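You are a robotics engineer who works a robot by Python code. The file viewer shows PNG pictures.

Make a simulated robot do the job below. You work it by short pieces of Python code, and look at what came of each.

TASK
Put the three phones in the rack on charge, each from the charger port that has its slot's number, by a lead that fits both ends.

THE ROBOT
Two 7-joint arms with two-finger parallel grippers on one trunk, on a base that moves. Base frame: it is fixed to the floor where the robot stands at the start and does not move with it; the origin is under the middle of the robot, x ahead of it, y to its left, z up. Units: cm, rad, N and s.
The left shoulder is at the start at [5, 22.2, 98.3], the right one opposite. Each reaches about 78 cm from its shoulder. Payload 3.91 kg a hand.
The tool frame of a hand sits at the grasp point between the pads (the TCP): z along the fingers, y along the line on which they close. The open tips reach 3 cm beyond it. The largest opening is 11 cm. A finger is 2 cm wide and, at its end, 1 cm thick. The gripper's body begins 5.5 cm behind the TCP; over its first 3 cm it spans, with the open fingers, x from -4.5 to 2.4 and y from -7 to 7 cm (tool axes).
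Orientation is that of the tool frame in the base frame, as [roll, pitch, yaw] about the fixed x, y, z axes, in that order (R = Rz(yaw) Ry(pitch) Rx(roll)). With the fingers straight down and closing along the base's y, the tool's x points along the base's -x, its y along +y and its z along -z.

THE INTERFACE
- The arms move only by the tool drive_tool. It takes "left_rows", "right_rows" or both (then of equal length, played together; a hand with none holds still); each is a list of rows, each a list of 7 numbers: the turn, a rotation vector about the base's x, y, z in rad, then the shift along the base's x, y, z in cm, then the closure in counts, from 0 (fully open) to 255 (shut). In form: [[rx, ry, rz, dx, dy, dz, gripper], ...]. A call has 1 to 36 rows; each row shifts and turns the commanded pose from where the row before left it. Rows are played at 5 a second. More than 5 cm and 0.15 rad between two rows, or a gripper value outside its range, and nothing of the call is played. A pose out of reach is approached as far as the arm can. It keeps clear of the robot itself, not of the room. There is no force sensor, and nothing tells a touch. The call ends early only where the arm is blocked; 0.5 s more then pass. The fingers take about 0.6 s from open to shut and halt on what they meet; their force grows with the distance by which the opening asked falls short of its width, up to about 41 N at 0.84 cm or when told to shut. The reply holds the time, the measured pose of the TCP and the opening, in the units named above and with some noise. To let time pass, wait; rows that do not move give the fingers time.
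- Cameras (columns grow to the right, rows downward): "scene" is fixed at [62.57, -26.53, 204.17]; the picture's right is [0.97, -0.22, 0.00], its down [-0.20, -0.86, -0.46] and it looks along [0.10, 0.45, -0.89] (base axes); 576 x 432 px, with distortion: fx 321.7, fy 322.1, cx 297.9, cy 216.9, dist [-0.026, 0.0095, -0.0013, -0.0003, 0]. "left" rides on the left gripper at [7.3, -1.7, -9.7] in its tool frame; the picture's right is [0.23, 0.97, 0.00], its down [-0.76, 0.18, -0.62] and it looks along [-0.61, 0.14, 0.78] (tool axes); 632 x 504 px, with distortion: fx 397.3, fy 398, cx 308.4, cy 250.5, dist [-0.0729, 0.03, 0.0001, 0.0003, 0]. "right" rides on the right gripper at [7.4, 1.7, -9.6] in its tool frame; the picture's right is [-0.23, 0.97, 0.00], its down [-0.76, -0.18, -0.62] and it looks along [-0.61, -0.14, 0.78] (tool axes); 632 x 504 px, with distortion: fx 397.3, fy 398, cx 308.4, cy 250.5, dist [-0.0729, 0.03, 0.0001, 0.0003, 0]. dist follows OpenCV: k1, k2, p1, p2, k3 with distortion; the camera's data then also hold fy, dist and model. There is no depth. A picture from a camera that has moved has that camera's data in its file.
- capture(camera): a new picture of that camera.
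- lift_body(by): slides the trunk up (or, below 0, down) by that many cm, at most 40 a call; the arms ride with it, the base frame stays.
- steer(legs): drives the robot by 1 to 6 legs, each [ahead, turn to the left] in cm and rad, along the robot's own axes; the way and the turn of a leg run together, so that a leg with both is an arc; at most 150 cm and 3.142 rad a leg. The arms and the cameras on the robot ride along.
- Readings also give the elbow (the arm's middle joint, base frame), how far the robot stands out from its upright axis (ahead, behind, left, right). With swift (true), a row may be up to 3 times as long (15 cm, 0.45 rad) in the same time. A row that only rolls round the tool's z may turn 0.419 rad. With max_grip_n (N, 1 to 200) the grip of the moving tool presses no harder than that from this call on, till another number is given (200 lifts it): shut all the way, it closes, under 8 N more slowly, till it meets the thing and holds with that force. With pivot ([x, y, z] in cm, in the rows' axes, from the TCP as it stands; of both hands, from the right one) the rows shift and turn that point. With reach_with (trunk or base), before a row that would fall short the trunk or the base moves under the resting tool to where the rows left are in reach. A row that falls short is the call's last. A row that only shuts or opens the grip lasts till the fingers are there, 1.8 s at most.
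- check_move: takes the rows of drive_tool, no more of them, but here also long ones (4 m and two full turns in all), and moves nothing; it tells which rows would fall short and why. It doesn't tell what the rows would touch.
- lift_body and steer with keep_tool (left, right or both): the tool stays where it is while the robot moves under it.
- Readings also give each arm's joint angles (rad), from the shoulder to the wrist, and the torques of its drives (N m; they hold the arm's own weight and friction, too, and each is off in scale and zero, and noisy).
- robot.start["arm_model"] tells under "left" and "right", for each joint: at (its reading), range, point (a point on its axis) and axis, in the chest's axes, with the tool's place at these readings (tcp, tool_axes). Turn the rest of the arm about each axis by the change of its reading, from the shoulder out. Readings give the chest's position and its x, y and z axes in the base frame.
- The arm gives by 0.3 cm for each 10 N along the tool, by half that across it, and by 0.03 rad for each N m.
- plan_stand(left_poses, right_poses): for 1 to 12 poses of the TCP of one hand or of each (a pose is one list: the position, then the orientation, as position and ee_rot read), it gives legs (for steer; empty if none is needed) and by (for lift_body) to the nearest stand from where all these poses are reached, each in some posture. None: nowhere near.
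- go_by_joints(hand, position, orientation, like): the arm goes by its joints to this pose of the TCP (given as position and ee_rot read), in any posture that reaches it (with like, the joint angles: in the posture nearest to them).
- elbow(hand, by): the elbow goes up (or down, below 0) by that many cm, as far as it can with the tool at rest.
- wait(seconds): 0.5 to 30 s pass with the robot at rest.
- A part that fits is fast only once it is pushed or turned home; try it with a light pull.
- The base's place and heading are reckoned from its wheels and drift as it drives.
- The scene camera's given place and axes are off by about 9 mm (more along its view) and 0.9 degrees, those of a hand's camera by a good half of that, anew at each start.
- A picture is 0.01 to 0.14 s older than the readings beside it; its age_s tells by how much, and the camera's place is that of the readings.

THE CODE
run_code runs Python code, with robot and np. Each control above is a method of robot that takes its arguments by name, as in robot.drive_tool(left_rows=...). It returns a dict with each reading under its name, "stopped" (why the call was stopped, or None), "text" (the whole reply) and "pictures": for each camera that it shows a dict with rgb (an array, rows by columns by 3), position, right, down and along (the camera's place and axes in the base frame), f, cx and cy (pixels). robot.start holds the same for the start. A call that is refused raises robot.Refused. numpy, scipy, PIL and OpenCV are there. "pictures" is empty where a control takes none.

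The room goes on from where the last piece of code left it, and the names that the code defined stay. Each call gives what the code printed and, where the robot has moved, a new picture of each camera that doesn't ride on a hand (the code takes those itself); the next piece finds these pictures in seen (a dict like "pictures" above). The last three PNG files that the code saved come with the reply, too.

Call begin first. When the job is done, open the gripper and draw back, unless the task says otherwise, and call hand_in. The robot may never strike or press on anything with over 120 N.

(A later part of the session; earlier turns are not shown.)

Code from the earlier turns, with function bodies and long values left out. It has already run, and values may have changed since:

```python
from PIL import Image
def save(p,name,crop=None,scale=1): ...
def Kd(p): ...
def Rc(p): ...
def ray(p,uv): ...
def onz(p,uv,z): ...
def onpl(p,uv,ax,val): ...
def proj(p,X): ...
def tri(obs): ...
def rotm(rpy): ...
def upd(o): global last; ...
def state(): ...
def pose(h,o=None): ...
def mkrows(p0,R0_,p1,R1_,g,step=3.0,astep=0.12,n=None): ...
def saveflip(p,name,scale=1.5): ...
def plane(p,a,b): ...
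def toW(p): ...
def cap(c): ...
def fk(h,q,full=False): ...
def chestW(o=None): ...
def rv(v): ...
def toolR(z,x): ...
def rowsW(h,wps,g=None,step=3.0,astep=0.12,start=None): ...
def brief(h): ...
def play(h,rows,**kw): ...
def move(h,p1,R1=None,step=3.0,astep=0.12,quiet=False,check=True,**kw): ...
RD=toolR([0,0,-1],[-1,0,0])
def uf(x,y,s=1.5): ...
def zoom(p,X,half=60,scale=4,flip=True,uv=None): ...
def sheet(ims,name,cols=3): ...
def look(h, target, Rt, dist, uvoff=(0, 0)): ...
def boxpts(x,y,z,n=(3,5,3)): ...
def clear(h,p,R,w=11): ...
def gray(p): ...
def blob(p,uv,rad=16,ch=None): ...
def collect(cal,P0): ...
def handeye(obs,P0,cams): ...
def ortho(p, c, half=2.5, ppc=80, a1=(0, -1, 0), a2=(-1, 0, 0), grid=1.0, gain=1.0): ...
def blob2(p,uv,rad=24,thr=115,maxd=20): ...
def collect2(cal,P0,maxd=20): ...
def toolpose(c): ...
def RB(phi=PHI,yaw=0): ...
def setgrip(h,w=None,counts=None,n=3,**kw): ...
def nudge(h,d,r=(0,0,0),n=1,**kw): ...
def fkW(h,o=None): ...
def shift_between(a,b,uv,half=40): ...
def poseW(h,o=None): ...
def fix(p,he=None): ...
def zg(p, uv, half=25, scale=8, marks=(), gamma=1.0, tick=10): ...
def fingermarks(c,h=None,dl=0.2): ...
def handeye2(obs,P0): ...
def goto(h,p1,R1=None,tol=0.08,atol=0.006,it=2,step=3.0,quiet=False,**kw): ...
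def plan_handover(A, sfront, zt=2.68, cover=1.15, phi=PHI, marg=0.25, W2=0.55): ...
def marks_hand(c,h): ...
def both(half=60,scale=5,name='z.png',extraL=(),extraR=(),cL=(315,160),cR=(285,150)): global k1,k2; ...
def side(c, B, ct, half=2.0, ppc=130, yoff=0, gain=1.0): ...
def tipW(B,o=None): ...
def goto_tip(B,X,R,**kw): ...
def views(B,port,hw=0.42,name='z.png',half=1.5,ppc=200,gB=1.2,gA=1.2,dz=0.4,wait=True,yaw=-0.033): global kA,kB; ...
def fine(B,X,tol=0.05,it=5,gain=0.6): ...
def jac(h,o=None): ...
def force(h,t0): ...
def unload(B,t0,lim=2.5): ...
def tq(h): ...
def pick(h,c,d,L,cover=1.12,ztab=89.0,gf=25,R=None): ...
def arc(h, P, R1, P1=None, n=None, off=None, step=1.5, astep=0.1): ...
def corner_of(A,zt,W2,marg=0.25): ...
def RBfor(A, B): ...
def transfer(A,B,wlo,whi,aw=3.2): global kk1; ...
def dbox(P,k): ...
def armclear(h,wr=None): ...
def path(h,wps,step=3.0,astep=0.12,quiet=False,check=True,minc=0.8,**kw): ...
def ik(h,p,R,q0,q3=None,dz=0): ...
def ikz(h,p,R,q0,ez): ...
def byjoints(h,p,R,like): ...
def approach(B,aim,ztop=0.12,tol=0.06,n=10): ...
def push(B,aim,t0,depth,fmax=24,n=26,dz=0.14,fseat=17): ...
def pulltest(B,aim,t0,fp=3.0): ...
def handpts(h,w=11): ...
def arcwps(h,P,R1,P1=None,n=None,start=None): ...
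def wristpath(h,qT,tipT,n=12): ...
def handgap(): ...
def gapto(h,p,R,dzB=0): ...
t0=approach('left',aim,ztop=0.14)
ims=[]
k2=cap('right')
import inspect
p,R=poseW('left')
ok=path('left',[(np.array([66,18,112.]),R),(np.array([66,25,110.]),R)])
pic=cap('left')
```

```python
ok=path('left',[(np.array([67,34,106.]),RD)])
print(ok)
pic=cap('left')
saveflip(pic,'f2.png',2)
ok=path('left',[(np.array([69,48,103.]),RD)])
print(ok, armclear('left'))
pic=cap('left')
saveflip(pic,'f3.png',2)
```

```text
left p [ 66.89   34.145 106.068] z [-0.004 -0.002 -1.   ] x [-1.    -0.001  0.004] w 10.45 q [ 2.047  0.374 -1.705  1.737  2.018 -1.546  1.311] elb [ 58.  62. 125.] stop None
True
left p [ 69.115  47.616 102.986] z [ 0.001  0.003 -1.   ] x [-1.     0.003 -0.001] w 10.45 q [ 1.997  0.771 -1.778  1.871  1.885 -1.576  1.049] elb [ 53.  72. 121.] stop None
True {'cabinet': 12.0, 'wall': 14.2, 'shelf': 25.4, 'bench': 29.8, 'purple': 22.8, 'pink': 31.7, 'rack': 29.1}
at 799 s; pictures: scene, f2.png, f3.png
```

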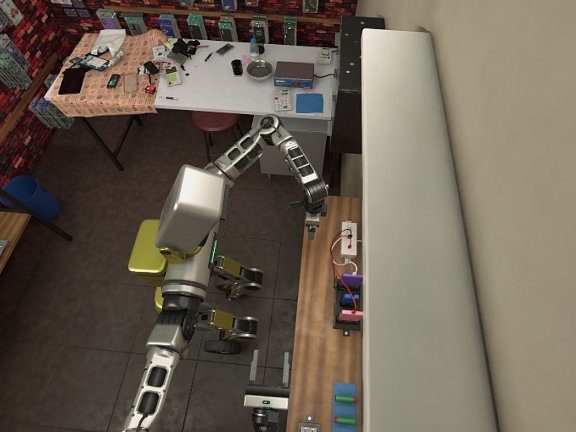

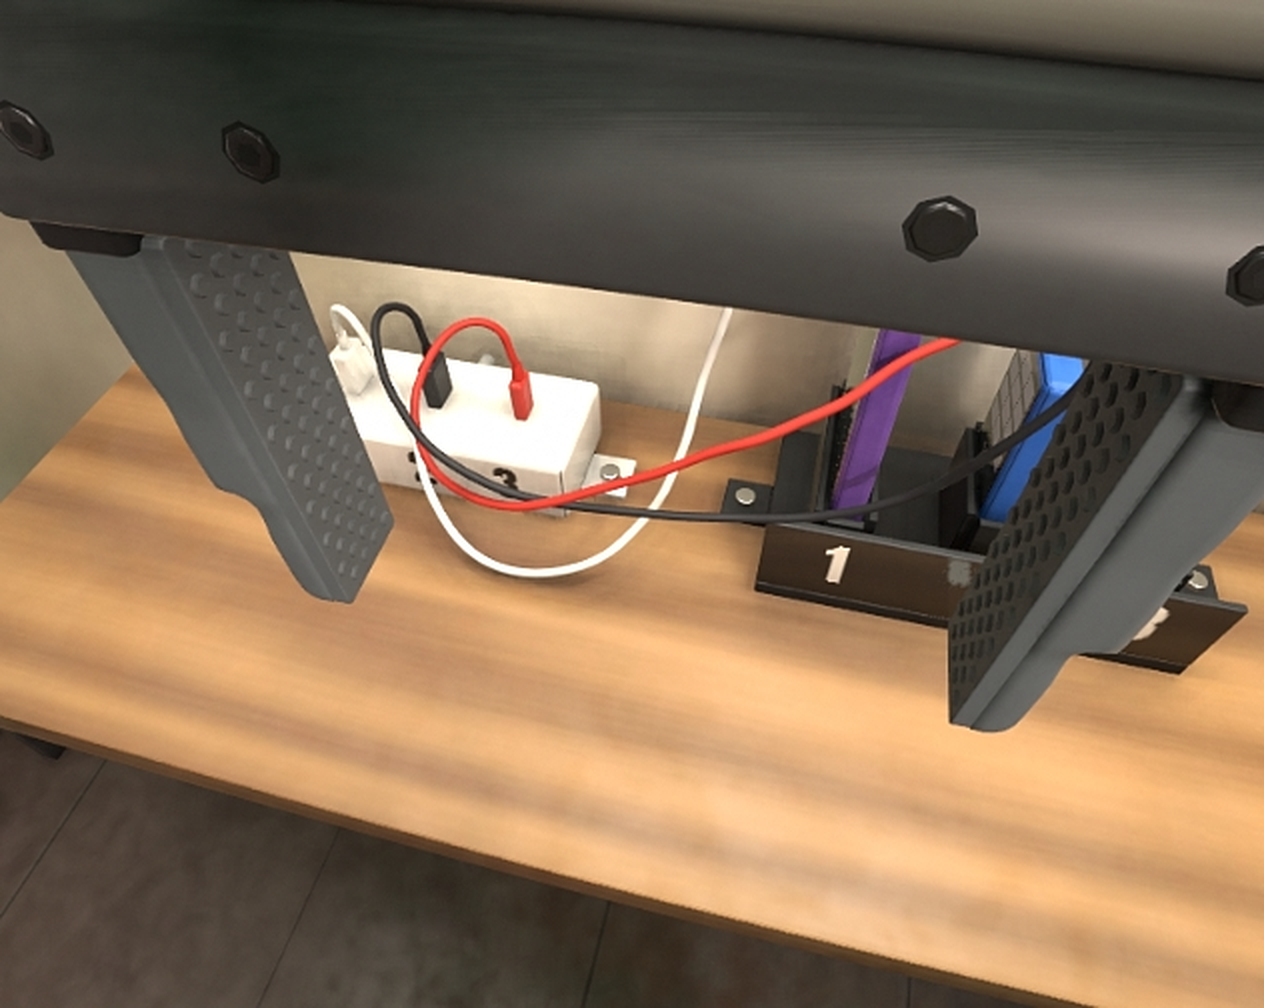

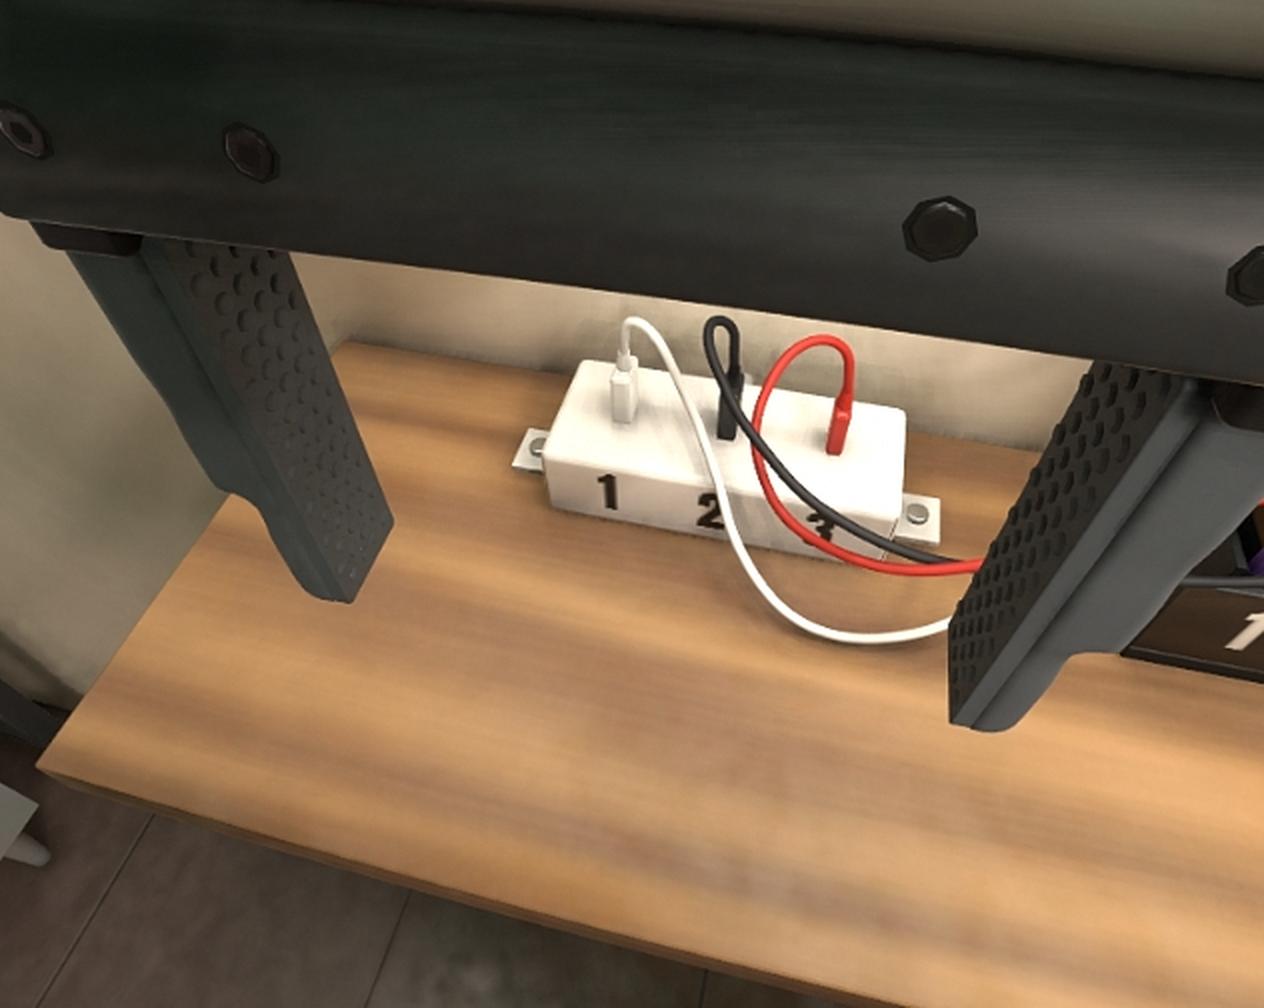

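```python
ok=path('left',[(np.array([62,40,108.]),RD),(np.array([58,34,110.]),RB())])
print(ok)
setgrip('right',11); setgrip('left',11)
robot.wait(seconds=3)
pic=cap('left')
saveflip(pic,'f4.png',2)
print(brief('left'), brief('right'))
```

```text
left p [ 57.934  34.262 110.016] z [ 0.708 -0.    -0.706] x [-0.706 -0.008 -0.708] w 10.45 q [ 2.443  0.337 -1.644  2.435  1.583 -1.47   2.091] elb [ 51.  60. 134.] stop None
True
right width 10.99 None
left width 10.95 None
left p [ 57.932  34.264 110.005] z [ 0.712 -0.    -0.702] x [-0.702 -0.008 -0.712] w 10.95 q [ 2.445  0.335 -1.646  2.438  1.578 -1.47   2.096] elb [ 51.  60. 134.] stop None
right p [ 60.096  -0.088 112.105] z [0.    0.995 0.098] x [ 0.001 -0.098  0.995] w 10.99 q [ 0.194  1.93  -0.565  1.885  0.4    1.487 -2.016] elb [ 34. -20. 122.] stop None
None None
at 807 s; pictures: scene, f4.png
```

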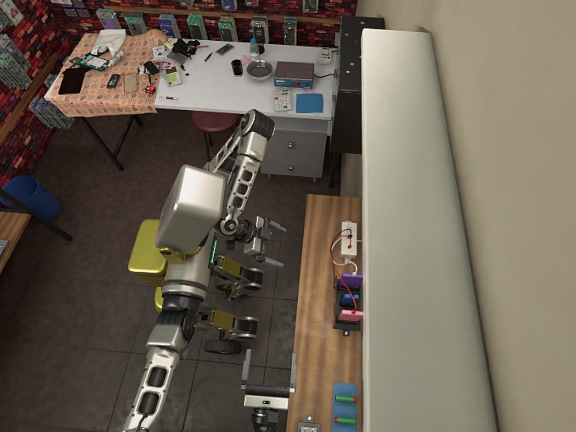

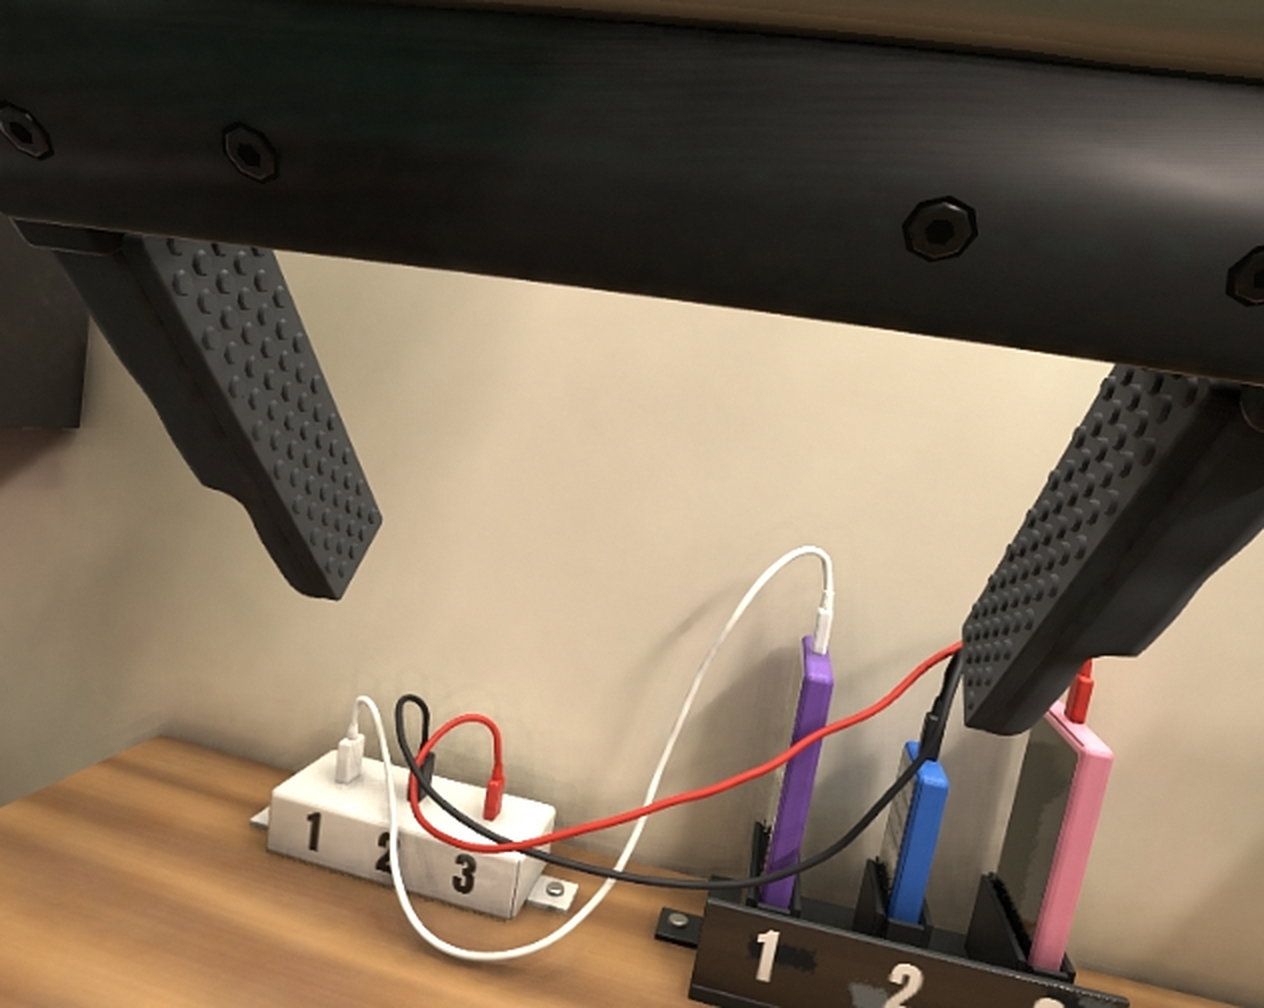

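Request:
hand_in()

```text
Handed in.
```

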